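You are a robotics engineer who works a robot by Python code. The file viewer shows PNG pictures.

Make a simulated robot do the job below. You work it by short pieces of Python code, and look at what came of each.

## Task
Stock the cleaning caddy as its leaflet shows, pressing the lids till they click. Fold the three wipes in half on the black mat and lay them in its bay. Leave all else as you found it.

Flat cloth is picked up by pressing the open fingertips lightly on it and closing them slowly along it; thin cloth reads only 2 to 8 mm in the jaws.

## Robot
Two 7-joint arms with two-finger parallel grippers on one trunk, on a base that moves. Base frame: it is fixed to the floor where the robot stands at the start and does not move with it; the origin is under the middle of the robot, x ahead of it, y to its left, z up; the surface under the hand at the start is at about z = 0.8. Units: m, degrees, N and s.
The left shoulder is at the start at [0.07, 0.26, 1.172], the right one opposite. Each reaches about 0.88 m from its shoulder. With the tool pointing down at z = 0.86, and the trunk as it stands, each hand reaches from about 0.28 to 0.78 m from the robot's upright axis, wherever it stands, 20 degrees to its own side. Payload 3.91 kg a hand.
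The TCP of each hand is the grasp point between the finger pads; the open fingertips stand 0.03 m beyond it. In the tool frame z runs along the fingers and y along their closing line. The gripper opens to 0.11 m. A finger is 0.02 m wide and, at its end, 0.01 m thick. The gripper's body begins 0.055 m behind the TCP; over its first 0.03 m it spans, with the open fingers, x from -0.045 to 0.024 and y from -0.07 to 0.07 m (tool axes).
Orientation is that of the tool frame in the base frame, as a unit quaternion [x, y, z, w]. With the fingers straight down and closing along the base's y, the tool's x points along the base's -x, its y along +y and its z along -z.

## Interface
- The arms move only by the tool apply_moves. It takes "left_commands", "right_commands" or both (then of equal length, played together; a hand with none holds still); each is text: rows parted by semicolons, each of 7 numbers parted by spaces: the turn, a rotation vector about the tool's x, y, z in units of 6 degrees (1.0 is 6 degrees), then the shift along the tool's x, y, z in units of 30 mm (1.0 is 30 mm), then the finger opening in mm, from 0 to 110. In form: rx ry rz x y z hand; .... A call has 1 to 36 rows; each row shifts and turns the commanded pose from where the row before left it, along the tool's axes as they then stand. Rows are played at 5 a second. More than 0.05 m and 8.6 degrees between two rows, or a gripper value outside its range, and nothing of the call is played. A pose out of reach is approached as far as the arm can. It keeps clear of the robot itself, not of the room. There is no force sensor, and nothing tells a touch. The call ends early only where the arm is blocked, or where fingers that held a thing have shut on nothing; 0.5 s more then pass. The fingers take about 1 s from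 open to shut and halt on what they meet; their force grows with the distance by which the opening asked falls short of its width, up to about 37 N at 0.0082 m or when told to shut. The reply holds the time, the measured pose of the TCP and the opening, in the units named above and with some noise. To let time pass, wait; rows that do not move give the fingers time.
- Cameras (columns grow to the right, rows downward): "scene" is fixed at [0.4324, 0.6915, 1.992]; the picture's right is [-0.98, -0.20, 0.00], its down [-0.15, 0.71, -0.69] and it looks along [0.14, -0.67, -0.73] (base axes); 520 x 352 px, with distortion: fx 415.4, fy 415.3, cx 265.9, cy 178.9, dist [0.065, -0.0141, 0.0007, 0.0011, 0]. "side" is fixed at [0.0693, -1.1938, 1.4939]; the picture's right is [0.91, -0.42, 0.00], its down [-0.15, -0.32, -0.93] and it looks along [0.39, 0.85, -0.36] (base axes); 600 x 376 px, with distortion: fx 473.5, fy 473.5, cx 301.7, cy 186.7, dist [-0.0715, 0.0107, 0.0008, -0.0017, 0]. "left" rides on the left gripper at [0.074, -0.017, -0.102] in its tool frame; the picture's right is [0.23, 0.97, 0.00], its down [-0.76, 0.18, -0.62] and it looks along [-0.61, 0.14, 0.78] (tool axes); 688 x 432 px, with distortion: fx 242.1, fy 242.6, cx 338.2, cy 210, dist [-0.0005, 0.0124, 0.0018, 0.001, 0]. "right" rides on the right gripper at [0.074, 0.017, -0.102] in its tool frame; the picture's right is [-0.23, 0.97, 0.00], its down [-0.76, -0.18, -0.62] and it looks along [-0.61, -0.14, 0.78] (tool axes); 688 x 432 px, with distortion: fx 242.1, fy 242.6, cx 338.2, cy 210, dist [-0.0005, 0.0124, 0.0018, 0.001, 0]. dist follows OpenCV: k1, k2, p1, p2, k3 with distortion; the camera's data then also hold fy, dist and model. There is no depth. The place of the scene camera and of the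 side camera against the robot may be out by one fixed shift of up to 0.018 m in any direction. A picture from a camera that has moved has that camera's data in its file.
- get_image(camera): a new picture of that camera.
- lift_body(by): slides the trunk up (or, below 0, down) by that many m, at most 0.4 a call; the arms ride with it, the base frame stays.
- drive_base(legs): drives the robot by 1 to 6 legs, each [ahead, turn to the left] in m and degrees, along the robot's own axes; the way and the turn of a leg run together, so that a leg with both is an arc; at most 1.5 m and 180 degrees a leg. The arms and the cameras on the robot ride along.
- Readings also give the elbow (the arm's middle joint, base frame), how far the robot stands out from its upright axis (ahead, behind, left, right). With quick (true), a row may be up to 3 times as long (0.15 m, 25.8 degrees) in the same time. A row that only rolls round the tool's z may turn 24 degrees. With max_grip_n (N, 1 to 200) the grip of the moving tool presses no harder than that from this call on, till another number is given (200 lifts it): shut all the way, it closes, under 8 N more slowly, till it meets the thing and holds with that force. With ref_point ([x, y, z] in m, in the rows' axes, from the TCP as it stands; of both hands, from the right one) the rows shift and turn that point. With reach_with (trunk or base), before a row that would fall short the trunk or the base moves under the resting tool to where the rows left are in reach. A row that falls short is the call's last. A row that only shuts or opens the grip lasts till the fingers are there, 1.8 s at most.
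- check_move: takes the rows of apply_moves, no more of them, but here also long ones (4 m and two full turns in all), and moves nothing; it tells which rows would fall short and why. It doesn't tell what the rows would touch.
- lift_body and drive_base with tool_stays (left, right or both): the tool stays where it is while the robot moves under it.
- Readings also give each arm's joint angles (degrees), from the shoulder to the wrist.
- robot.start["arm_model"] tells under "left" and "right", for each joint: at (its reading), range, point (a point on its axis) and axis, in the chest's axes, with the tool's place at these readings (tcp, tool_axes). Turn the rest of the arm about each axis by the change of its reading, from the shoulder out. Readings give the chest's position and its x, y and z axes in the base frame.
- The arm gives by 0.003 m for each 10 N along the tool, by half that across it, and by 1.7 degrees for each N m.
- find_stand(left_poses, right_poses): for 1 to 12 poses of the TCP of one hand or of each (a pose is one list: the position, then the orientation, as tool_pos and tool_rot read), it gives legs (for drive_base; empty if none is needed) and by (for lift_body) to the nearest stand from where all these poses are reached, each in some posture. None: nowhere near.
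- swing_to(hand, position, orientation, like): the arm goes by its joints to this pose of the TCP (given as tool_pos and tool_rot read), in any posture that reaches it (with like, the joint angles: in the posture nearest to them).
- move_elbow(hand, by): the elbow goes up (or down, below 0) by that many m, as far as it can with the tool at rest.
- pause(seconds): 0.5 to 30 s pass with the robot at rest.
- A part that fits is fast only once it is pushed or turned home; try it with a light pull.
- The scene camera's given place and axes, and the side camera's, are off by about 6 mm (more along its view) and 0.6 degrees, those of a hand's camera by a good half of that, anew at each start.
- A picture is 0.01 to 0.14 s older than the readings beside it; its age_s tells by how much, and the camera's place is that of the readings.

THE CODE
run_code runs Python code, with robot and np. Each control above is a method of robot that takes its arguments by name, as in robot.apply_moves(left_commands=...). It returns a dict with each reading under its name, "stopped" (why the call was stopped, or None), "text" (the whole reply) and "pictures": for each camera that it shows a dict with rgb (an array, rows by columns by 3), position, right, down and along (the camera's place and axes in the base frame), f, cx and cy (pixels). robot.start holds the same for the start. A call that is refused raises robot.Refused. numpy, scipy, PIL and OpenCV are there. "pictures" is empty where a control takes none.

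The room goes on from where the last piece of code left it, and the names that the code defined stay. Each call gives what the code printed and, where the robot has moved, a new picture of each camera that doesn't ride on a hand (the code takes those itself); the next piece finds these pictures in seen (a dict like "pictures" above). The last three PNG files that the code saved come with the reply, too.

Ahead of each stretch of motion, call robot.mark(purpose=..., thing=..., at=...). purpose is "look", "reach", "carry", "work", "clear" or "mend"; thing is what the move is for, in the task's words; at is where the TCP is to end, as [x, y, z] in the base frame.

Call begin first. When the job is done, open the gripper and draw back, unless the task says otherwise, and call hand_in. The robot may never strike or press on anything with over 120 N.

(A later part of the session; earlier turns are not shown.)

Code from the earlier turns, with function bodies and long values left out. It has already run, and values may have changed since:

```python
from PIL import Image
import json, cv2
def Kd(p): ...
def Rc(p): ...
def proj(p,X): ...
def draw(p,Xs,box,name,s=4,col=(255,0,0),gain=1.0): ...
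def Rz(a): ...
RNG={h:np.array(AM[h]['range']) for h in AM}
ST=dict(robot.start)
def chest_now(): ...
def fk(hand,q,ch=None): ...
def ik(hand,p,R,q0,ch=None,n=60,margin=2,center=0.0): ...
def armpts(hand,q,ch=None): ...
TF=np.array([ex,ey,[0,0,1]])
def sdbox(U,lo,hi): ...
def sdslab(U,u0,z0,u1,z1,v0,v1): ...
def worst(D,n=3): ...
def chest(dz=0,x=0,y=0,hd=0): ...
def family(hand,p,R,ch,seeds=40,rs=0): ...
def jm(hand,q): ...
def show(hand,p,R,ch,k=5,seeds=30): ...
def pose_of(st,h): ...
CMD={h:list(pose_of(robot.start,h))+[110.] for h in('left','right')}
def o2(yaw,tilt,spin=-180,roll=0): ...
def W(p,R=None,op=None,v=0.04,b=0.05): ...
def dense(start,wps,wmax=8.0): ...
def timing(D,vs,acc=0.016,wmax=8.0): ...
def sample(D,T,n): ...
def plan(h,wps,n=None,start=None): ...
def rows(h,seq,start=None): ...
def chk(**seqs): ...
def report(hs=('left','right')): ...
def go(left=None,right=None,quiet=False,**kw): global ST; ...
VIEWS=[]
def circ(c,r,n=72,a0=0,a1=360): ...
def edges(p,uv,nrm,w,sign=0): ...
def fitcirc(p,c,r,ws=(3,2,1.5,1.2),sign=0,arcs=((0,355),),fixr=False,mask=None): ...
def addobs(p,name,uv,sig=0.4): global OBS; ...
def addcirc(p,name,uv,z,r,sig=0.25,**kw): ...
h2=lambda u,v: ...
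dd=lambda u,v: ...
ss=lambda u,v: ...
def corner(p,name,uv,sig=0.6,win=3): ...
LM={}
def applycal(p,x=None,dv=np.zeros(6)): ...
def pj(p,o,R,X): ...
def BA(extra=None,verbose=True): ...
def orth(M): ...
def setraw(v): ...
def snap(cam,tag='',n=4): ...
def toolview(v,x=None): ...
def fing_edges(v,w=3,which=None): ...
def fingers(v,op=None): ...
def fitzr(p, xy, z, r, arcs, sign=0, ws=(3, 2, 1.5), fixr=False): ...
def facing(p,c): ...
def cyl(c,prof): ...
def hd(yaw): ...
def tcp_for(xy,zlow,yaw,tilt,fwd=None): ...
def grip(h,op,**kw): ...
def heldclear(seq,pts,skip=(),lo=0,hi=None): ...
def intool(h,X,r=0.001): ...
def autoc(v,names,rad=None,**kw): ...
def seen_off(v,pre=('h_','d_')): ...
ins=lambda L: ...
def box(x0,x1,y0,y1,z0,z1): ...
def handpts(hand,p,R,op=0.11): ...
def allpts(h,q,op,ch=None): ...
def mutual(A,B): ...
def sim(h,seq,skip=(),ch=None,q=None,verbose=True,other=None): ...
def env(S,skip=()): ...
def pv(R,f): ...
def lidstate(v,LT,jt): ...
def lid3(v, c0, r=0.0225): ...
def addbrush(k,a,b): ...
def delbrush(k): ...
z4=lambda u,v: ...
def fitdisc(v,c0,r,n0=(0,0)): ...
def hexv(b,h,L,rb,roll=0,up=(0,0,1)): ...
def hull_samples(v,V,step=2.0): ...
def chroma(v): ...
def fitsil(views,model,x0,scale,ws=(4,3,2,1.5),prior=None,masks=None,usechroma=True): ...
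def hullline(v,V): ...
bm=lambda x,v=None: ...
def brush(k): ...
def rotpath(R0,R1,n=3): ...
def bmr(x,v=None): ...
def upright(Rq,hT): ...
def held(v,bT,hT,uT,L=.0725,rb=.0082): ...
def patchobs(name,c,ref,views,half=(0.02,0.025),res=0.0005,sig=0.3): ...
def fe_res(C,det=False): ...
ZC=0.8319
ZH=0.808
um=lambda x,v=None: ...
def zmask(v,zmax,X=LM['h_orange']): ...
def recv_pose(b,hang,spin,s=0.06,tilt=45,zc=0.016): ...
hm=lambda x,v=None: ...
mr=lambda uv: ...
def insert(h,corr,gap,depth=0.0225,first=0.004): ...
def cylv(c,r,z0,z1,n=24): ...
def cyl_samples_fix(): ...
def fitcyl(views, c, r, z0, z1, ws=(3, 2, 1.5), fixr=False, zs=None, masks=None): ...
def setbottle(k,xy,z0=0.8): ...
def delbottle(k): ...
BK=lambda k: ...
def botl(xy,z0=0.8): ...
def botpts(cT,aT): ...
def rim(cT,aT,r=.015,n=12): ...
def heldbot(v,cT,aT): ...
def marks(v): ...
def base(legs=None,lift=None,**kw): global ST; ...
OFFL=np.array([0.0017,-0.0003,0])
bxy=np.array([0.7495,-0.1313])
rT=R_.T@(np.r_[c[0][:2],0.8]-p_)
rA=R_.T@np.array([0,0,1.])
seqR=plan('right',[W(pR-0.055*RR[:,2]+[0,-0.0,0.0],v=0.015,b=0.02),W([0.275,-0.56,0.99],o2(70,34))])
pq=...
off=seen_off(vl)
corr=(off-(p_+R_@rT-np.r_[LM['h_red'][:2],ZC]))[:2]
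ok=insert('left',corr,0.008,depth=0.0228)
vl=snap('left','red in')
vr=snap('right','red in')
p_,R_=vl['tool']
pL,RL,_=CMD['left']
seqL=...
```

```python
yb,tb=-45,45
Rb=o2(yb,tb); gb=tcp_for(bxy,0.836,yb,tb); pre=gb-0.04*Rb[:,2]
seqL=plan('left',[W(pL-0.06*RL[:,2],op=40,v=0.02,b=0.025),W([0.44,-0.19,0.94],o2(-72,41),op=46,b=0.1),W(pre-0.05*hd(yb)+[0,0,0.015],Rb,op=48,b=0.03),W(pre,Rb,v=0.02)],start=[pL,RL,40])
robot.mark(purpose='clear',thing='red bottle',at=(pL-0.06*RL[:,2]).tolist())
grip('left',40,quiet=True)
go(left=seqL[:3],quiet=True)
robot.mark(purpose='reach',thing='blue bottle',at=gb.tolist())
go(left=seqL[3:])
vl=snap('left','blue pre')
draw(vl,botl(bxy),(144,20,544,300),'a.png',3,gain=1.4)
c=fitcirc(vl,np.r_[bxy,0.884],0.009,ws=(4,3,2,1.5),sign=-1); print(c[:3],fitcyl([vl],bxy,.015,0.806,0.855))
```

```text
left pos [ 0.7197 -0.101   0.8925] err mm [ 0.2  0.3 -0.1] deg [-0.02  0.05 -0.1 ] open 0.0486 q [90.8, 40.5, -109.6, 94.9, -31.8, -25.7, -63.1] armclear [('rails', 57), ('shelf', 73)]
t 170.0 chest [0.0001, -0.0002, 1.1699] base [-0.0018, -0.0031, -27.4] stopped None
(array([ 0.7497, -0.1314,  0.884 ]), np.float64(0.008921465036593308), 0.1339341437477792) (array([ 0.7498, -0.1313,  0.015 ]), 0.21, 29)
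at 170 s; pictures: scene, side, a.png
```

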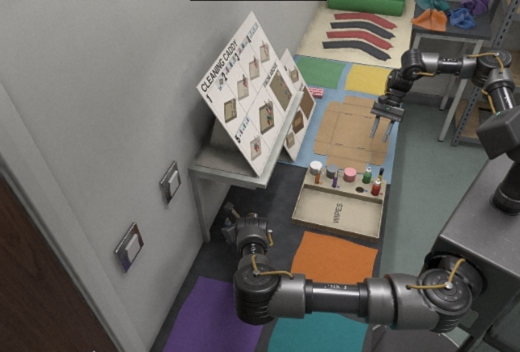

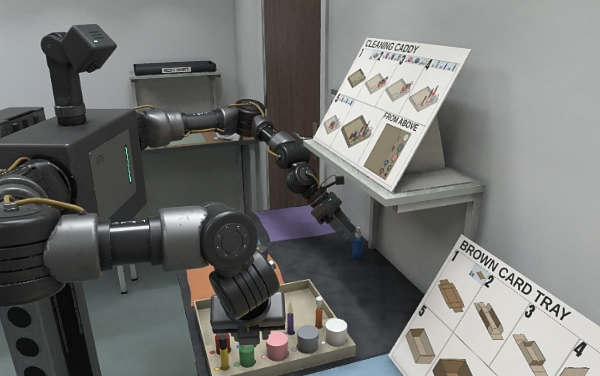

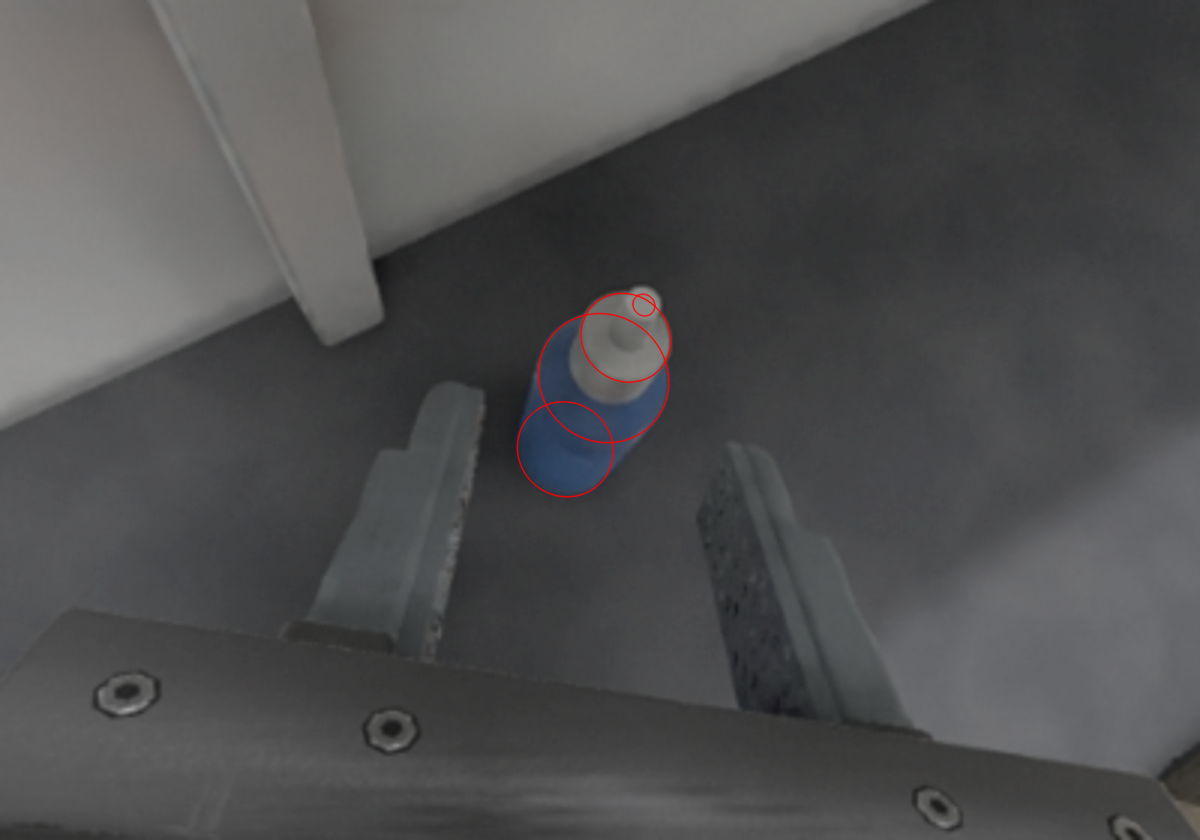

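```python
bxy=c[0][:2].copy(); gb=tcp_for(bxy,0.836,yb,tb)+[-0.0004,-0.0005,0]
go(left=plan('left',[W(gb,Rb,44,v=0.014)]),quiet=True)
grip('left',0,max_grip_n=13)
vl=snap('left','blue held')
c=fitcirc(vl,np.r_[bxy,0.884],0.009,sign=-1); print(c[:3],fitcyl([vl],bxy,.015,0.806,0.84))
draw(vl,botl(c[0]),(244,60,444,260),'a.png',4,gain=1.4)
p_,R_=vl['tool']; rT=R_.T@(np.r_[c[0][:2],0.8]-p_); rA=R_.T@np.array([0,0,1.]); print(rT,rA)
rP=np.vstack([botpts(rT,rA),rim(rT,rA)]); delbottle('blue'); pL,RL,_=CMD['left']; OFFL=np.array([0.0014,-0.0006,0])
for yp in (-80,-88,-95):
    Rq=upright(o2(yp,45),rA); pq=np.r_[LM['h_blue'][:2],ZC+0.008]+OFFL-Rq@rT
    seqL=plan('left',[W(pL+[-0.004,0.004,0.02],v=0.015,b=0.012),W([0.64,-0.10,0.925],o2(-52,45),b=0.08),W([0.44,-0.23,0.95],o2(-76,45),b=0.1),W(pq+[0.003,0.02,0.035],Rq,b=0.025),W(pq+[0,0,0.012],v=0.02,b=0.008),W(pq,v=0.012)])
    q=sim('left',seqL); heldclear(seqL,rP,lo=2)
    sim('left',plan('left',[W(pq-[0,0,0.031],v=0.01),W(pq-[0,0,0.031],op=36)],start=[pq,Rq,30]),q=q)
```

```text
left pos [ 0.74   -0.1217  0.864 ] err mm [ 0.7  0.2 -0.3] deg [ 0.09  0.05 -0.02] open 0.0287 q [87.1, 36.1, -109.7, 86.0, -28.1, -22.9, -66.4] armclear [('rails', 63), ('shelf', 72)]
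t 173.1 chest [0.0002, -0.0002, 1.1699] base [-0.0018, -0.0031, -27.4] stopped None
code80:8: RuntimeWarning: invalid value encountered in arccos
  d_=v['position'][:2]-x[:2]; D=np.linalg.norm(d_); a=np.arctan2(d_[1],d_[0]); da=np.arccos(x[2]/D)
(array([ 0.7498, -0.1316,  0.884 ]), np.float64(0.00888915662634034), 0.13813408215398748) (array([ 0.7552, -0.0928,  0.015 ]), 0.0, 1)
[-0.0353  0.0001  0.0551] [ 0.7061  0.0005 -0.7081]
left 18 rows; q [  92.  -11. -106.   98.  -44.  -36.  -44.] ikerr 0.0002 jm 12 other 138 arm [('rails', 51), ('shelf', 53), ('leaflet', 79)] hand [('rails', 28), ('green', 29), ('greenC', 29), ('redC', 29)]
held [('caddy', 8), ('green', 24), ('red', 25), ('pinkjar', 28)]
left 4 rows; q [  88.  -11. -109.   96.  -40.  -38.  -48.] ikerr 0.0001 jm 12 other 141 arm [('shelf', 78), ('redT', 83), ('redC', 87)] hand [('red', 5), ('redC', 11), ('caddy', 13), ('green', 16)]
left 18 rows; q [  90.   -7. -105.   98.  -39.  -31.  -57.] ikerr 0.0002 jm 16 other 138 arm [('rails', 51), ('shelf', 53), ('leaflet', 79)] hand [('rails', 28), ('green', 29), ('greenC', 29), ('red', 31)]
held [('caddy', 8), ('green', 24), ('red', 25), ('pinkjar', 28)]
left 4 rows; q [  87.   -8. -108.   96.  -35.  -32.  -60.] ikerr 0.0001 jm 15 other 142 arm [('shelf', 67), ('redT', 90), ('leaflet', 92)] hand [('red', 8), ('redC', 13), ('caddy', 13), ('pinkjar', 18)]
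left 18 rows; q [  89.   -5. -105.   97.  -35.  -25.  -66.] ikerr 0.0002 jm 18 other 138 arm [('rails', 51), ('shelf', 53), ('leaflet', 79)] hand [('rails', 28), ('green', 29), ('greenC', 29), ('red', 31)]
held [('caddy', 8), ('green', 24), ('red', 25), ('pinkjar', 28)]
left 4 rows; q [  86.   -5. -107.   95.  -32.  -26.  -70.] ikerr 0.0001 jm 18 other 144 arm [('shelf', 64), ('leaflet', 88), ('rails', 89)] hand [('red', 9), ('caddy', 13), ('redC', 14), ('pinkjar', 15)]
at 173 s; pictures: scene, side, a.png
```

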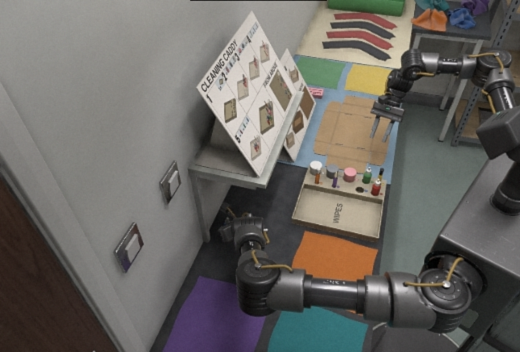

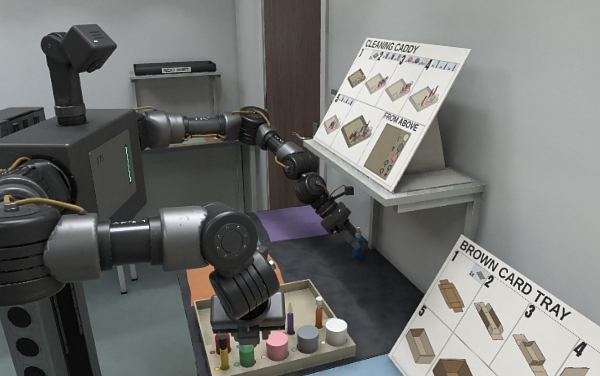

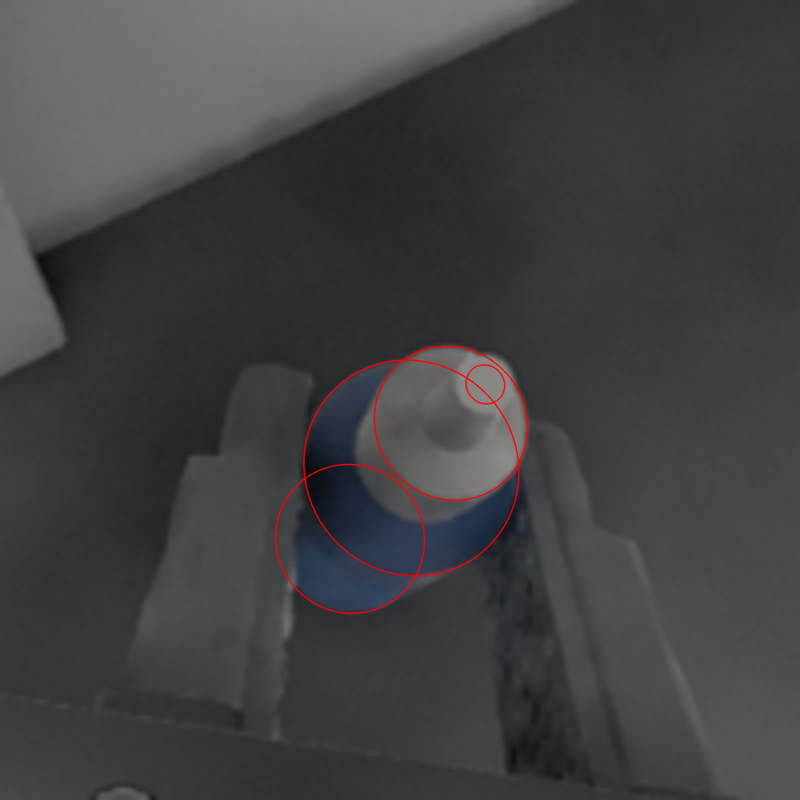

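```python
robot.mark(purpose='carry',thing='blue bottle',at=(pq-[0,0,0.031]).tolist())
go(left=seqL)
vl=snap('left','blue above'); vr=snap('right','blue above')
draw(vl,heldbot(vl,rT,rA)+[m+OFFL for m in marks(vl)],(164,20,494,260),'a.png',3,gain=1.2)
draw(vr,[x-OFFL for x in heldbot(vl,rT,rA)]+marks(vr),(194,0,494,200),'b.png',4,gain=1.2)
p_,R_=vl['tool']; print('bottom',p_+R_@rT-np.r_[LM['h_blue'][:2],ZC],'axis',R_@rA)
_=[addcirc(vl,n,proj(vl,LM[n]+OFFL),LM[n][2],r,sign=1) for n,r in(('d_purple',.0057),('d_pink',.0057))]; off=seen_off(vl)
```

```text
left pos [ 0.3207 -0.3936  0.9037] err mm [ 0.4 -0.1 -0.2] deg [ 0.15  0.18 -0.  ] open 0.0287 q [89.7, -5.2, -105.5, 96.6, -34.4, -24.7, -65.7] armclear [('shelf', 63), ('leaflet', 87)]
t 177.0 chest [0.0001, -0.0003, 1.1708] base [-0.0018, -0.0031, -27.4] stopped None
bottom [ 0.0015 -0.0005  0.0078] axis [ 0.005  -0.0019  1.    ]
blue above left d_purple [ 0.3987 -0.4066  0.8317] r 0.0057 e 0.06 71
blue above left d_pink [ 0.3326 -0.4569  0.8317] r 0.0061 e 0.09 68
offs [[1.4, -0.3], [1.3, -0.7]]
at 177 s; pictures: scene, side, a.png, b.png
```

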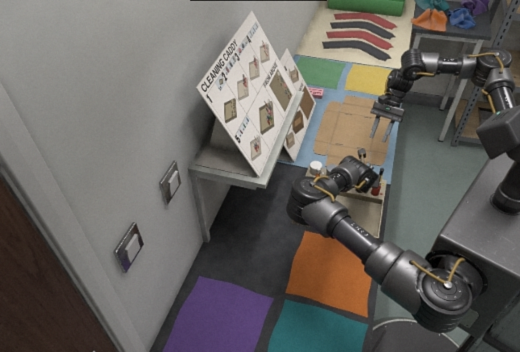

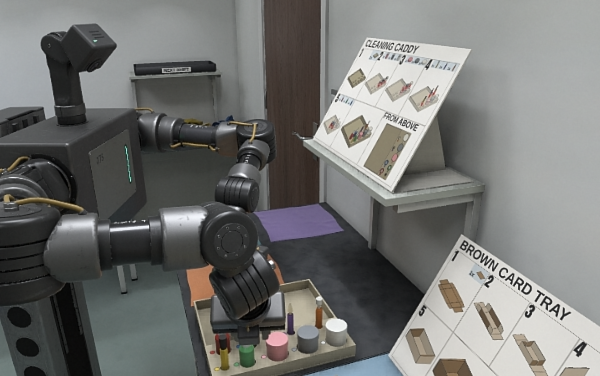

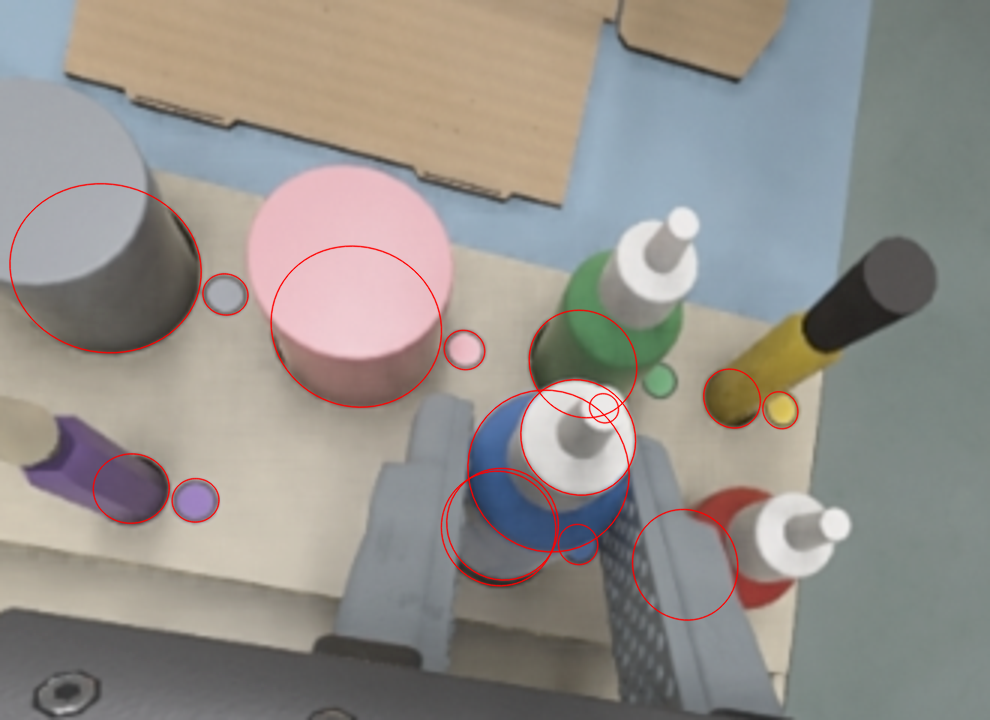

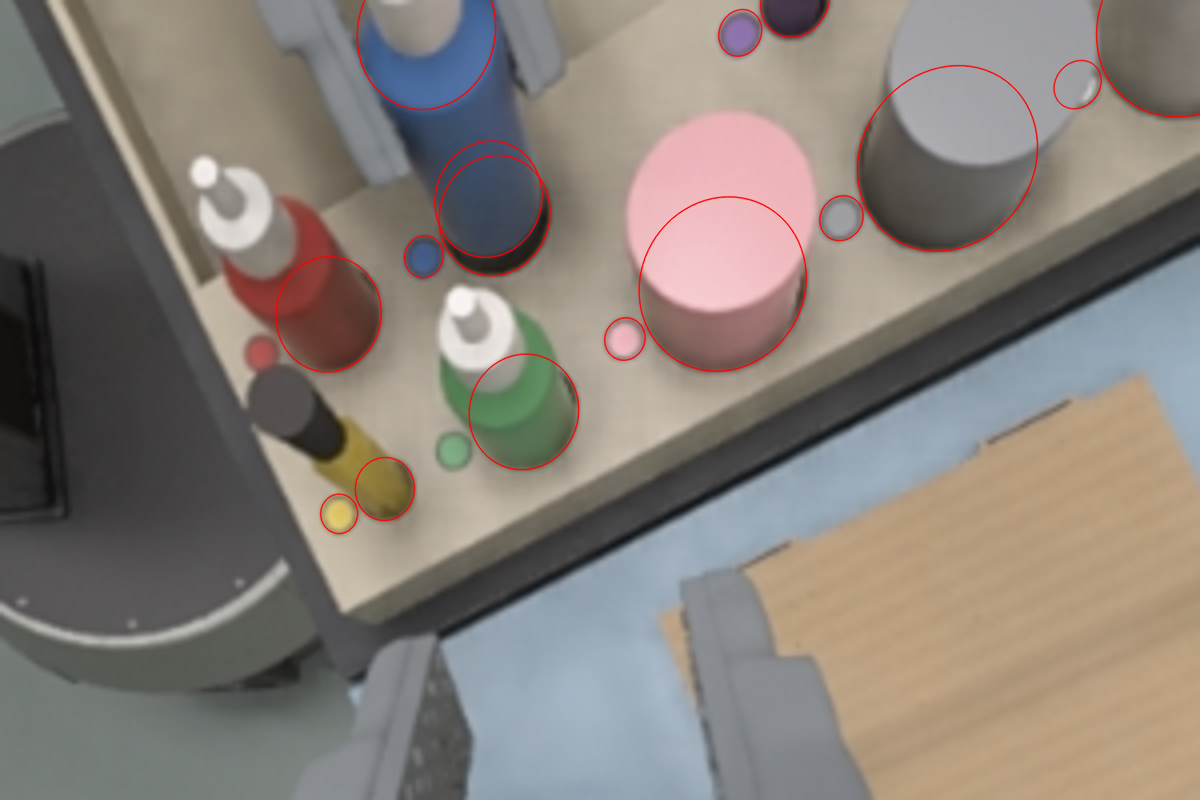

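```python
corr=np.array([-0.0001,0.0])
ok=insert('left',corr,0.0078,depth=0.0228)
if ok:
    robot.mark(purpose='clear',thing='blue bottle',at=(CMD['left'][0]-0.06*CMD['left'][1][:,2]).tolist())
    grip('left',37); setbottle('blue',LM['h_blue'],ZH)
vl=snap('left','blue in'); vr=snap('right','blue in')
draw(vr,botl(LM['h_blue'],ZH)+botl(LM['h_red'],ZH)+botl(LM['h_green'],ZH),(194,0,494,200),'b.png',4,gain=1.2)
```

```text
left pos [ 0.3209 -0.3937  0.8924] err mm [ 0.7 -0.2  0.3] deg [ 0.08  0.26 -0.03] open 0.0287 q [88.4, -5.2, -106.4, 96.0, -33.2, -25.2, -67.1] armclear [('shelf', 64), ('leaflet', 88)]
t 178.0 chest [0.0001, -0.0004, 1.1708] base [-0.0018, -0.0031, -27.4] stopped None
left pos [ 0.3206 -0.3933  0.8734] err mm [0.4 0.2 0.1] deg [0.08 0.32 0.12] open 0.0287 q [86.2, -5.3, -107.8, 94.7, -31.2, -25.9, -69.4] armclear [('shelf', 66), ('leaflet', 88)]
t 178.9 chest [0.0001, -0.0004, 1.1708] base [-0.0018, -0.0031, -27.4] stopped None
left pos [ 0.3202 -0.3927  0.8732] err mm [-0.   0.8 -0.1] deg [0.14 0.03 0.06] open 0.0367 q [86.3, -5.4, -107.9, 94.9, -31.4, -26.1, -69.3] armclear [('shelf', 66), ('leaflet', 88)]
t 179.6 chest [0.0, -0.0003, 1.1708] base [-0.0018, -0.0031, -27.4] stopped None
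at 180 s; pictures: scene, side, b.png
```

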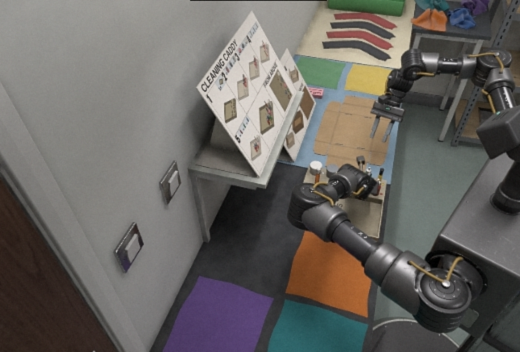

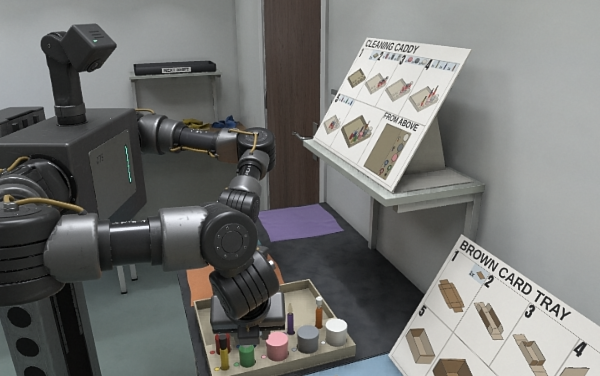

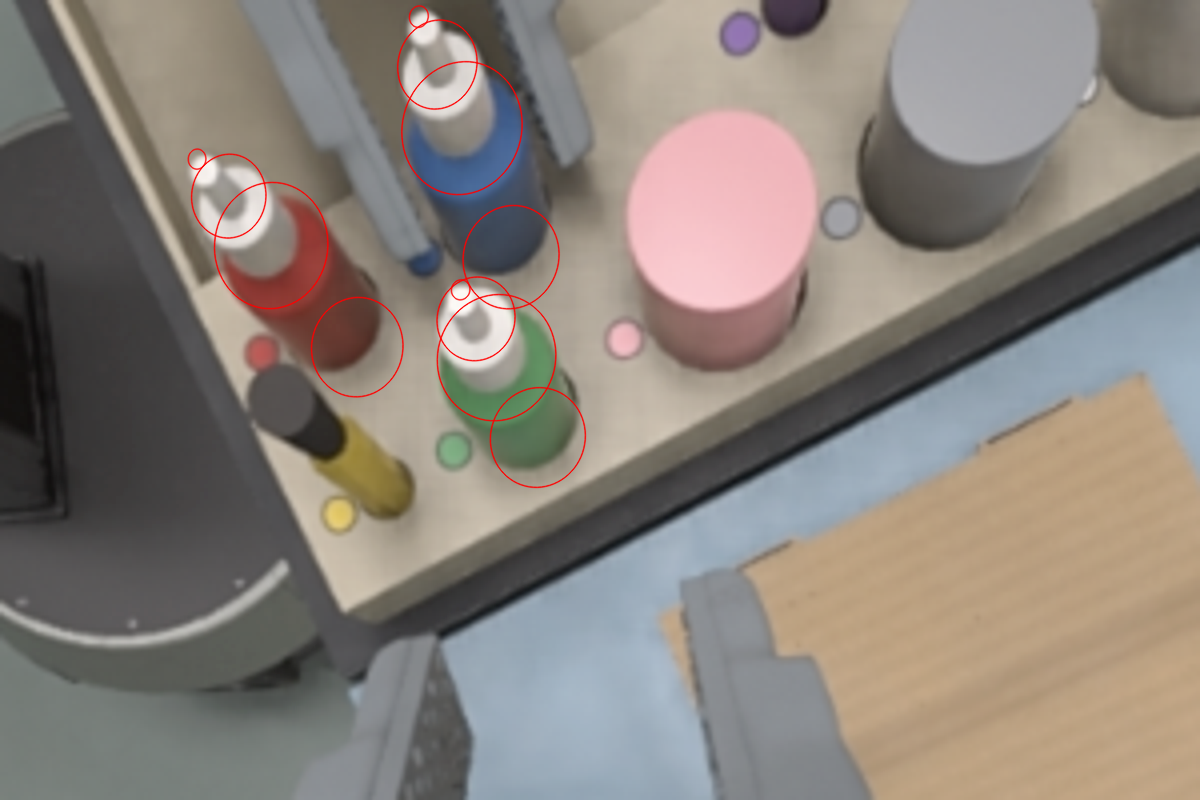

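```python
def T2B(u,v,z=0.0): return np.array([u,v,z])@TF
def B2T(p): return TF@np.asarray(p,float)
def top(p,u0,u1,v0,v1,z=0.802,name=None,res=0.0005,step=0.05,gain=1.0,lines=()):
    us=np.arange(u1,u0,-res); vs=np.arange(v1,v0,-res); U,V=np.meshgrid(us,vs,indexing='ij')
    P=np.c_[U.ravel(),V.ravel(),np.full(U.size,z)]@TF; c=(P-p['position'])@Rc(p).T
    K,d=Kd(p); x=c[:,0]/c[:,2]; y=c[:,1]/c[:,2]; r2=x*x+y*y; k=1+d[0]*r2+d[1]*r2**2+d[4]*r2**3
    a=K[0,0]*(x*k+2*d[2]*x*y+d[3]*(r2+2*x*x))+K[0,2]; b=K[1,1]*(y*k+d[2]*(r2+2*y*y)+2*d[3]*x*y)+K[1,2]
    bad=(c[:,2]<=0.01)|(r2>4); a[bad]=-9; b[bad]=-9
    im=cv2.remap(p['rgb'],a.reshape(U.shape).astype(np.float32),b.reshape(U.shape).astype(np.float32),cv2.INTER_CUBIC)
    im=np.clip(255*(im/255.)**(1/gain),0,255).astype(np.uint8)
    if step:
        ov=im.copy(); gu=np.arange(np.ceil(u0/step)*step,u1,step); gv=np.arange(np.ceil(v0/step)*step,v1,step)
        for x in gu: r=int(round((u1-x)/res)); cv2.line(ov,(0,r),(im.shape[1],r),(255,255,0),1)
        for y in gv: c=int(round((v1-y)/res)); cv2.line(ov,(c,0),(c,im.shape[0]),(255,255,0),1)
        im=cv2.addWeighted(im,.75,ov,.25,0)
        for x in gu: cv2.putText(im,'%.2f'%x,(2,int(round((u1-x)/res))-2),0,.45,(0,255,255),1)
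        for y in gv: cv2.putText(im,'%.2f'%y,(int(round((v1-y)/res))+2,12),0,.45,(0,255,255),1)
    for L in lines:
        L=np.array(L,float); cv2.polylines(im,[np.round(np.c_[(v1-L[:,1])/res,(u1-L[:,0])/res]).astype(np.int32)],False,(255,0,0),1,cv2.LINE_AA)
    if name: Image.fromarray(im).save(name)
    return im
top(VIEWS[1],0.2,0.85,-0.2,0.42,name='a.png',res=0.0006,gain=1.2)
top(VIEWS[99],0.2,0.6,-0.2,0.25,name='b.png',res=0.0004,gain=1.2)
top(VIEWS[74],0.2,0.85,-0.2,0.42,name='c.png',res=0.0006,gain=1.2);
```

```text
at 180 s; pictures: a.png, b.png, c.png
```

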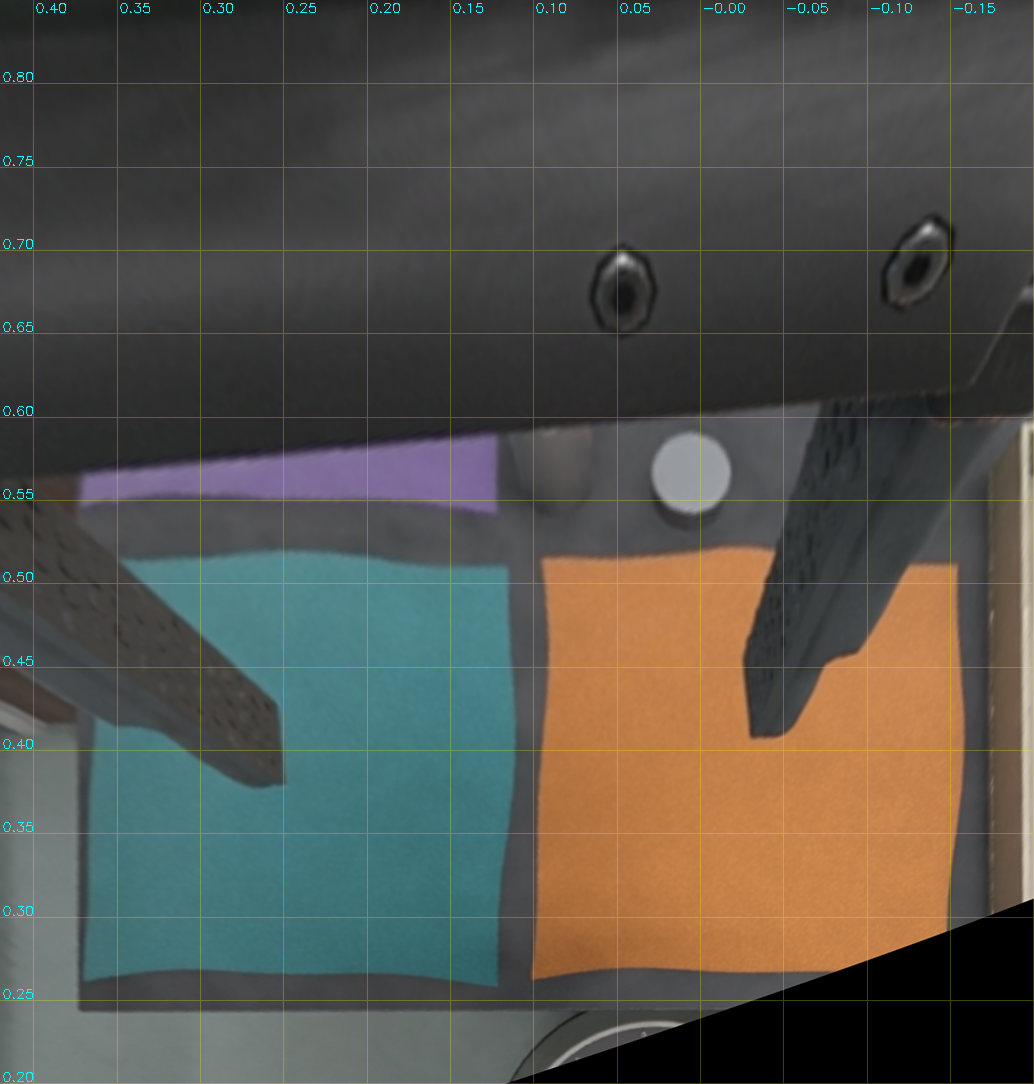

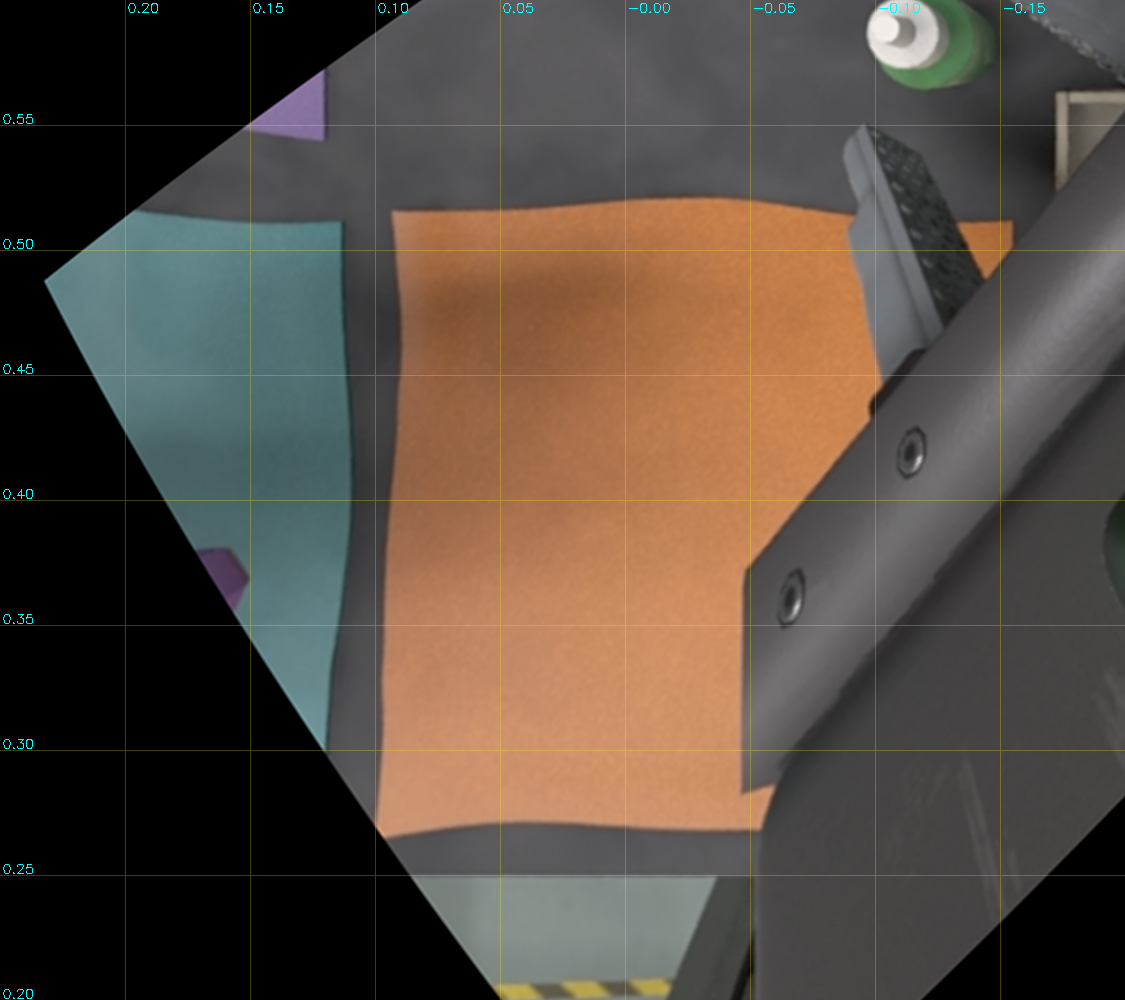

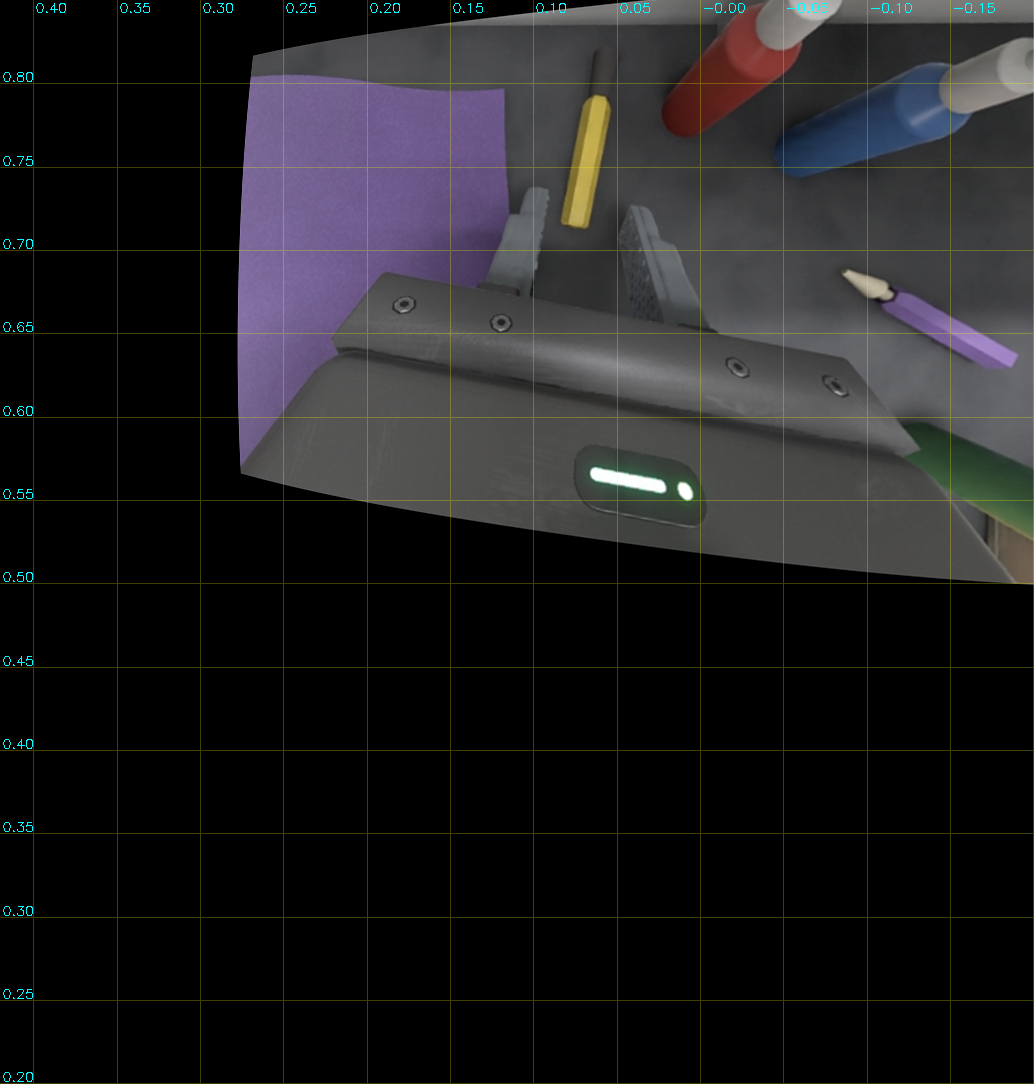

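```python
print(ST['trunk travel left (down, up)'])
for h in CMD:
    P,A,t,R=fk(h,ST[h+'_joint angles'],(np.zeros(3),np.eye(3)))
    print(h,P.round(3),t, np.linalg.norm(np.diff(np.vstack([P,t]),axis=0),axis=1).round(3))
```

```text
[-0.681, 0.259]
left [[ 0.07   0.188  0.   ]
 [ 0.07   0.26   0.   ]
 [ 0.183  0.25  -0.007]
 [ 0.442  0.195 -0.033]
 [ 0.428 -0.027 -0.105]
 [ 0.414 -0.077 -0.163]
 [ 0.429 -0.113 -0.202]] [ 0.4646 -0.2006 -0.2975] [0.072 0.113 0.267 0.234 0.077 0.055 0.135]
right [[ 0.07  -0.188  0.   ]
 [ 0.07  -0.26   0.   ]
 [ 0.123 -0.358  0.021]
 [ 0.274 -0.573  0.067]
 [ 0.488 -0.478  0.049]
 [ 0.515 -0.476 -0.023]
 [ 0.511 -0.446 -0.069]] [ 0.5016 -0.3705 -0.1806] [0.072 0.113 0.267 0.234 0.078 0.055 0.135]
at 180 s; pictures: none, as the robot has not moved
```

```python
def chestd(S,ch):
    c,cR=ch; L=(S[:,:3]-c)@cR
    return float((np.minimum(sdbox(L,[-0.15,-0.16,-0.19],[0.12,0.16,0.11]),sdbox(L,[-0.25,-0.09,-1],[-0.05,0.09,0.1]))-S[:,3]).min())
def sim2(sl,sr,ch=None,q=None,tag='',skip=('table',),verbose=True):
    ch=ch or chest_now(); q=q or {h:np.array(ST[h+'_joint angles'],float) for h in CMD}; q=dict(q)
    n=max(len(sl),len(sr)); S={'left':list(sl)+[sl[-1]]*(n-len(sl)),'right':list(sr)+[sr[-1]]*(n-len(sr))}
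    E={h:0 for h in S}; M={h:(999,0) for h in S}; D={h:{} for h in S}; mu=9; J={h:0 for h in S}
    for i in range(n):
        P={}
        for h in S:
            p,R,o=S[h][i]; q0=q[h]; q[h],e=ik(h,p,R,q[h],ch); E[h]=max(E[h],e); J[h]=max(J[h],np.abs(q[h]-q0).max())
            mm=np.minimum(q[h]-RNG[h][:,0],RNG[h][:,1]-q[h]); M[h]=min(M[h],(round(mm.min()),int(mm.argmin())+1))
            a=armpts(h,q[h],ch); b=handpts(h,p,R,o/1000); P[h]=np.vstack([a,b])
            d=env(P[h],skip); d['chest']=chestd(np.vstack([a[6:],b]),ch)
            for k,v in d.items(): D[h][k]=min(v,D[h].get(k,9))
        mu=min(mu,mutual(P['left'],P['right']))
    if verbose:
        print(tag,n,'rows mutual %.0f'%(mu*1000))
        for h in S: print('   ',h[0],q[h].round().astype(int),'err %.4f'%E[h],'jm',M[h],'step %.0f'%J[h],worst(D[h],3))
    return q
def ride(q,ch0,ch1,op=(0.005,0.005),verbose=True):
    D={}
    for t in np.linspace(0,1,7):
        a0,a1=[np.degrees(np.arctan2(c[1][1,0],c[1][0,0])) for c in(ch0,ch1)]
        ch=(ch0[0]*(1-t)+ch1[0]*t,Rz(a0+(a1-a0)*t))
        for h,o in zip(('left','right'),op):
            for k,v in env(allpts(h,q[h],o,ch)).items(): D[h[0]+':'+k]=min(v,D.get(h[0]+':'+k,9))
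    if verbose: print('ride',worst(D,4))
    return {h:list(fk(h,q[h],ch1)[2:]) for h in q}
VT=lambda a=0,tilt=0,roll=0: o2(-95.5+a,tilt,-180,roll)
print(VT()); print(VT(0,0,20)[:,2])
pL,RL,_=CMD['left']
s0=plan('left',[W(pL-0.06*RL[:,2],op=37,v=0.02,b=0.025),W([0.33,-0.28,0.95],VT(0,25),op=45)])
q0=sim2(s0,[tuple(CMD['right'])],tag='back')
def stage(q,ch,wl,wr,tag,ops=(40,40),**kw):
    st={h:list(fk(h,q[h],ch)[2:])+[o] for h,o in zip(('left','right'),ops)}
    a=plan('left',wl,start=st['left']); b=plan('right',wr,start=st['right']); n=max(len(a),len(b))
    return sim2(plan('left',wl,n=n,start=st['left']),plan('right',wr,n=n,start=st['right']),ch,q,tag,**kw)
for (bx,by,bh,dz) in ((0,0,-10,0),(-0.06,0.02,-12,0),(0,0,-10,0.06)):
    ch=chest(dz,bx,by,bh); print('=====',bx,by,bh,dz); ride(q0,chest_now(),ch)
    vl_,vr_=0.075,-0.13
    q=stage(q0,ch,[W(T2B(0.33,vl_,0.93),VT()),W(T2B(0.29,vl_,0.83))],[W(T2B(0.36,-0.26,0.99),VT(50,10)),W(T2B(0.30,vr_,0.92),VT()),W(T2B(0.29,vr_,0.83))],'pinch')
    q=stage(q,ch,*[[W(T2B(0.39,v_,0.91)),W(T2B(0.48,v_,0.835))] for v_ in(vl_,vr_)],'fold')
    q=stage(q,ch,*[[W(T2B(0.39,v_,0.87)),W(T2B(0.39,v_,0.83)),W(T2B(0.43,v_,1.0))] for v_ in(vl_-.015,vr_+.015)],'crease')
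```

```text
[[-0.0958 -0.9954  0.    ]
 [-0.9954  0.0958  0.    ]
 [ 0.      0.     -1.    ]]
[ 0.3404 -0.0328 -0.9397]
back 7 rows mutual 159
    l [ 104   -1 -102  112  -56   -9  -46] err 0.0001 jm (19, 2) step 7 [('blue', 2), ('blueC', 8), ('red', 12)]
    r [ 112   60 -114   94  -66   40 -147] err 0.0000 jm (18, 5) step 0 [('yellow', 86), ('greenT', 99), ('greenC', 105)]
===== 0 0 -10 0
ride [('r:purple', 55), ('r:orange', 64), ('r:greenT', 81), ('l:shelf', 84)]
pinch 28 rows mutual 51
    l [  95    0 -118  140  -67  -18  -41] err 0.0002 jm (3, 4) step 3 [('baywall', 94), ('chest', 111), ('shelf', 150)]
    r [ 114  -13 -145  137  -29  -19  122] err 0.0065 jm (2, 3) step 25 [('baywall', 34), ('purple', 44), ('orange', 57)]
fold 8 rows mutual 51
    l [  98   13 -118  106  -62    1  -85] err 0.0000 jm (5, 4) step 9 [('shelf', 95), ('rails', 113), ('chest', 120)]
    r [ 112   -2 -145  103  -32   11   95] err 0.0002 jm (2, 3) step 8 [('baywall', 34), ('shelf', 79), ('leaflet', 105)]
crease 10 rows mutual 21
    l [ 117   14 -106  120  -69   18  -70] err 0.0002 jm (15, 5) step 8 [('shelf', 100), ('rails', 119), ('leaflet', 128)]
    r [ 135    2 -134  118  -35   23  105] err 0.0001 jm (3, 3) step 7 [('baywall', 36), ('shelf', 86), ('leaflet', 111)]
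===== -0.06 0.02 -12 0
ride [('r:greenT', 60), ('r:blueT', 64), ('r:purple', 68), ('r:greenC', 71)]
pinch 27 rows mutual 51
    l [  96    7 -118  130  -65  -12  -55] err 0.0002 jm (13, 4) step 2 [('baywall', 95), ('chest', 171), ('caddy', 213)]
    r [  92   12 -111  126  -72  -11  106] err 0.0002 jm (5, 5) step 12 [('baywall', 34), ('purple', 55), ('blueT', 55)]
fold 8 rows mutual 51
    l [  98   12 -121   93  -61    7  -93] err 0.0000 jm (15, 4) step 8 [('shelf', 102), ('rails', 121), ('leaflet', 131)]
    r [  94    7 -114   81  -68    7   69] err 0.0000 jm (11, 5) step 10 [('baywall', 34), ('shelf', 75), ('leaflet', 102)]
crease 10 rows mutual 21
    l [ 116   14 -110  108  -70   20  -81] err 0.0002 jm (14, 5) step 7 [('shelf', 107), ('rails', 127), ('leaflet', 135)]
    r [ 110   10 -102   99  -78   19   81] err 0.0001 jm (6, 5) step 9 [('baywall', 36), ('shelf', 83), ('leaflet', 108)]
===== 0 0 -10 0.06
ride [('r:shelf', 82), ('l:shelf', 84), ('r:yellow', 93), ('r:greenT', 93)]
pinch 28 rows mutual 51
    l [  87    0 -125  132  -65  -25  -49] err 0.0002 jm (8, 4) step 2 [('chest', 114), ('shelf', 143), ('baywall', 150)]
    r [ 101  -10 -145  131  -36  -24  118] err 0.0026 jm (2, 3) step 32 [('baywall', 34), ('purple', 75), ('blueT', 84)]
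fold 8 rows mutual 51
    l [  92   11 -122  100  -58   -4  -88] err 0.0000 jm (12, 4) step 9 [('shelf', 91), ('rails', 109), ('leaflet', 120)]
    r [ 103   -2 -145   98  -34    6   92] err 0.0001 jm (2, 3) step 8 [('baywall', 34), ('shelf', 73), ('leaflet', 100)]
crease 10 rows mutual 21
    l [ 110   13 -110  120  -67    9  -70] err 0.0002 jm (17, 5) step 7 [('shelf', 95), ('rails', 114), ('leaflet', 124)]
    r [ 125    2 -134  117  -38   15  104] err 0.0002 jm (2, 3) step 7 [('baywall', 36), ('shelf', 80), ('leaflet', 106)]
at 180 s; pictures: none, as the robot has not moved
```

```python
import time
def nullscan(h,p,R,ch,q0=None):
    q0=np.array([95,15,-110,105,-55,0,-60 if h=='left' else 80.]) if q0 is None else q0
    q,e=ik(h,p,R,q0,ch); out=[]
    if e>1e-3: return out
    for sg in(1,-1):
        qq=q.copy(); prev=None
        for k in range(14):
            out.append(qq.copy()); P,A,t,Rt=fk(h,qq,ch); J=np.vstack([np.cross(A,t-P).T,0.25*A.T]); nv=np.linalg.svd(J)[2][-1]
            nv=nv*np.sign(nv@prev) if prev is not None else nv*np.sign(nv[2])*sg
            prev=nv; q2,e=ik(h,p,R,np.clip(qq+nv*9,RNG[h][:,0]+2,RNG[h][:,1]-2),ch,n=8)
            if e>1e-3 or np.abs(q2-qq).max()<1: break
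            qq=q2
    return out
def best(h,p,R,ch):
    F=nullscan(h,p,R,ch)
    if not F: return '   --   '
    q=max(F,key=lambda q:jm(h,q)); mm=np.minimum(q-RNG[h][:,0],RNG[h][:,1]-q)
    return '%2.0f(j%d,%d)'%(jm(h,q),mm.argmin()+1,q[2])
t0=time.time()
KP={'o1':(-10,(0.29,0.075,.83),(0.29,-0.13,.83),0),'o2':(-10,(0.48,0.075,.835),(0.48,-0.13,.835),0),'o3':(-10,(0.42,0.065,.985),(0.42,-0.12,.985),0),
    'l4':(-35,(0.505,-0.32,.96),(0.33,-0.32,.96),-90),'l5':(-35,(0.505,-0.215,.84),(0.33,-0.215,.84),-90),
    't1':(28,(0.29,0.345,.83),(0.29,0.14,.83),0),'t2':(28,(0.48,0.345,.83),(0.48,0.14,.83),0),'p0':(20,(0.575,0.35,.83),(0.575,0.145,.83),0)}
for bx,by,dz in((0,0,0),(0,0,0.1),(-0.05,0.02,0),(-0.05,0.02,0.06),(-0.05,0.02,0.12),(-0.09,0.04,0.06)):
    print('==',bx,by,dz)
    for h,i in(('left',1),('right',2)):
        print('  ',h[0],' '.join(k+':'+best(h,T2B(*v[i]),VT(v[3]),chest(dz,bx,by,v[0])) for k,v in KP.items()))
print(time.time()-t0)
```

```text
== 0 0 0
   l o1: 5(j4,-140) o2:23(j5,-119) o3:21(j4,-111) l4: 7(j2,-130) l5:16(j7,-126) t1:23(j3,-123) t2:17(j5,-116) p0: 8(j3,-139)
   r o1: 6(j4,-139) o2:25(j5,-121) o3:25(j4,-114) l4:12(j7,-108) l5: 3(j7,-101) t1:12(j7,-111) t2:22(j3,-124) p0:23(j5,-121)
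== 0 0 0.1
   l o1:18(j4,-126) o2:24(j5,-119) o3:23(j4,-119) l4: 7(j2,-129) l5:12(j7,-132) t1:23(j5,-119) t2:14(j2,-112) p0:   --   
   r o1:19(j5,-124) o2:26(j5,-120) o3:25(j3,-121) l4:15(j7,-114) l5:12(j7,-112) t1:20(j2,-123) t2:24(j3,-123) p0:24(j5,-119)
== -0.05 0.02 0
   l o1:14(j4,-117) o2:24(j5,-121) o3:27(j3,-120) l4:   --    l5:11(j3,-136) t1:23(j3,-123) t2: 3(j2,-140) p0:   --   
   r o1:14(j4,-116) o2:24(j3,-123) o3:24(j5,-118) l4:19(j7,-120) l5:12(j7,-111) t1:18(j4,-117) t2:23(j5,-120) p0:23(j3,-124)
== -0.05 0.02 0.06
   l o1:21(j4,-122) o2:23(j3,-124) o3:24(j5,-118) l4:   --    l5: 7(j3,-139) t1:25(j3,-122) t2:   --    p0:   --   
   r o1:21(j4,-126) o2:24(j5,-120) o3:25(j3,-121) l4:21(j5,-117) l5:16(j7,-114) t1:22(j5,-121) t2:24(j3,-123) p0:22(j5,-120)
== -0.05 0.02 0.12
   l o1:21(j3,-126) o2:25(j3,-121) o3:25(j3,-122) l4:   --    l5: 5(j7,-138) t1:25(j5,-120) t2:   --    p0:   --   
   r o1:23(j3,-124) o2:24(j3,-122) o3:23(j5,-119) l4:23(j5,-120) l5:21(j2,-117) t1:22(j3,-124) t2:26(j5,-118) p0:24(j3,-122)
== -0.09 0.04 0.06
   l o1:23(j5,-121) o2:24(j5,-120) o3:25(j5,-120) l4:   --    l5: 2(j7,-142) t1:24(j3,-122) t2:   --    p0:   --   
   r o1:21(j5,-120) o2:25(j3,-122) o3:23(j3,-124) l4:24(j3,-123) l5:19(j2,-119) t1:23(j5,-122) t2:23(j3,-124) p0:23(j5,-123)
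1.2553086280822754
at 180 s; pictures: none, as the robot has not moved
```

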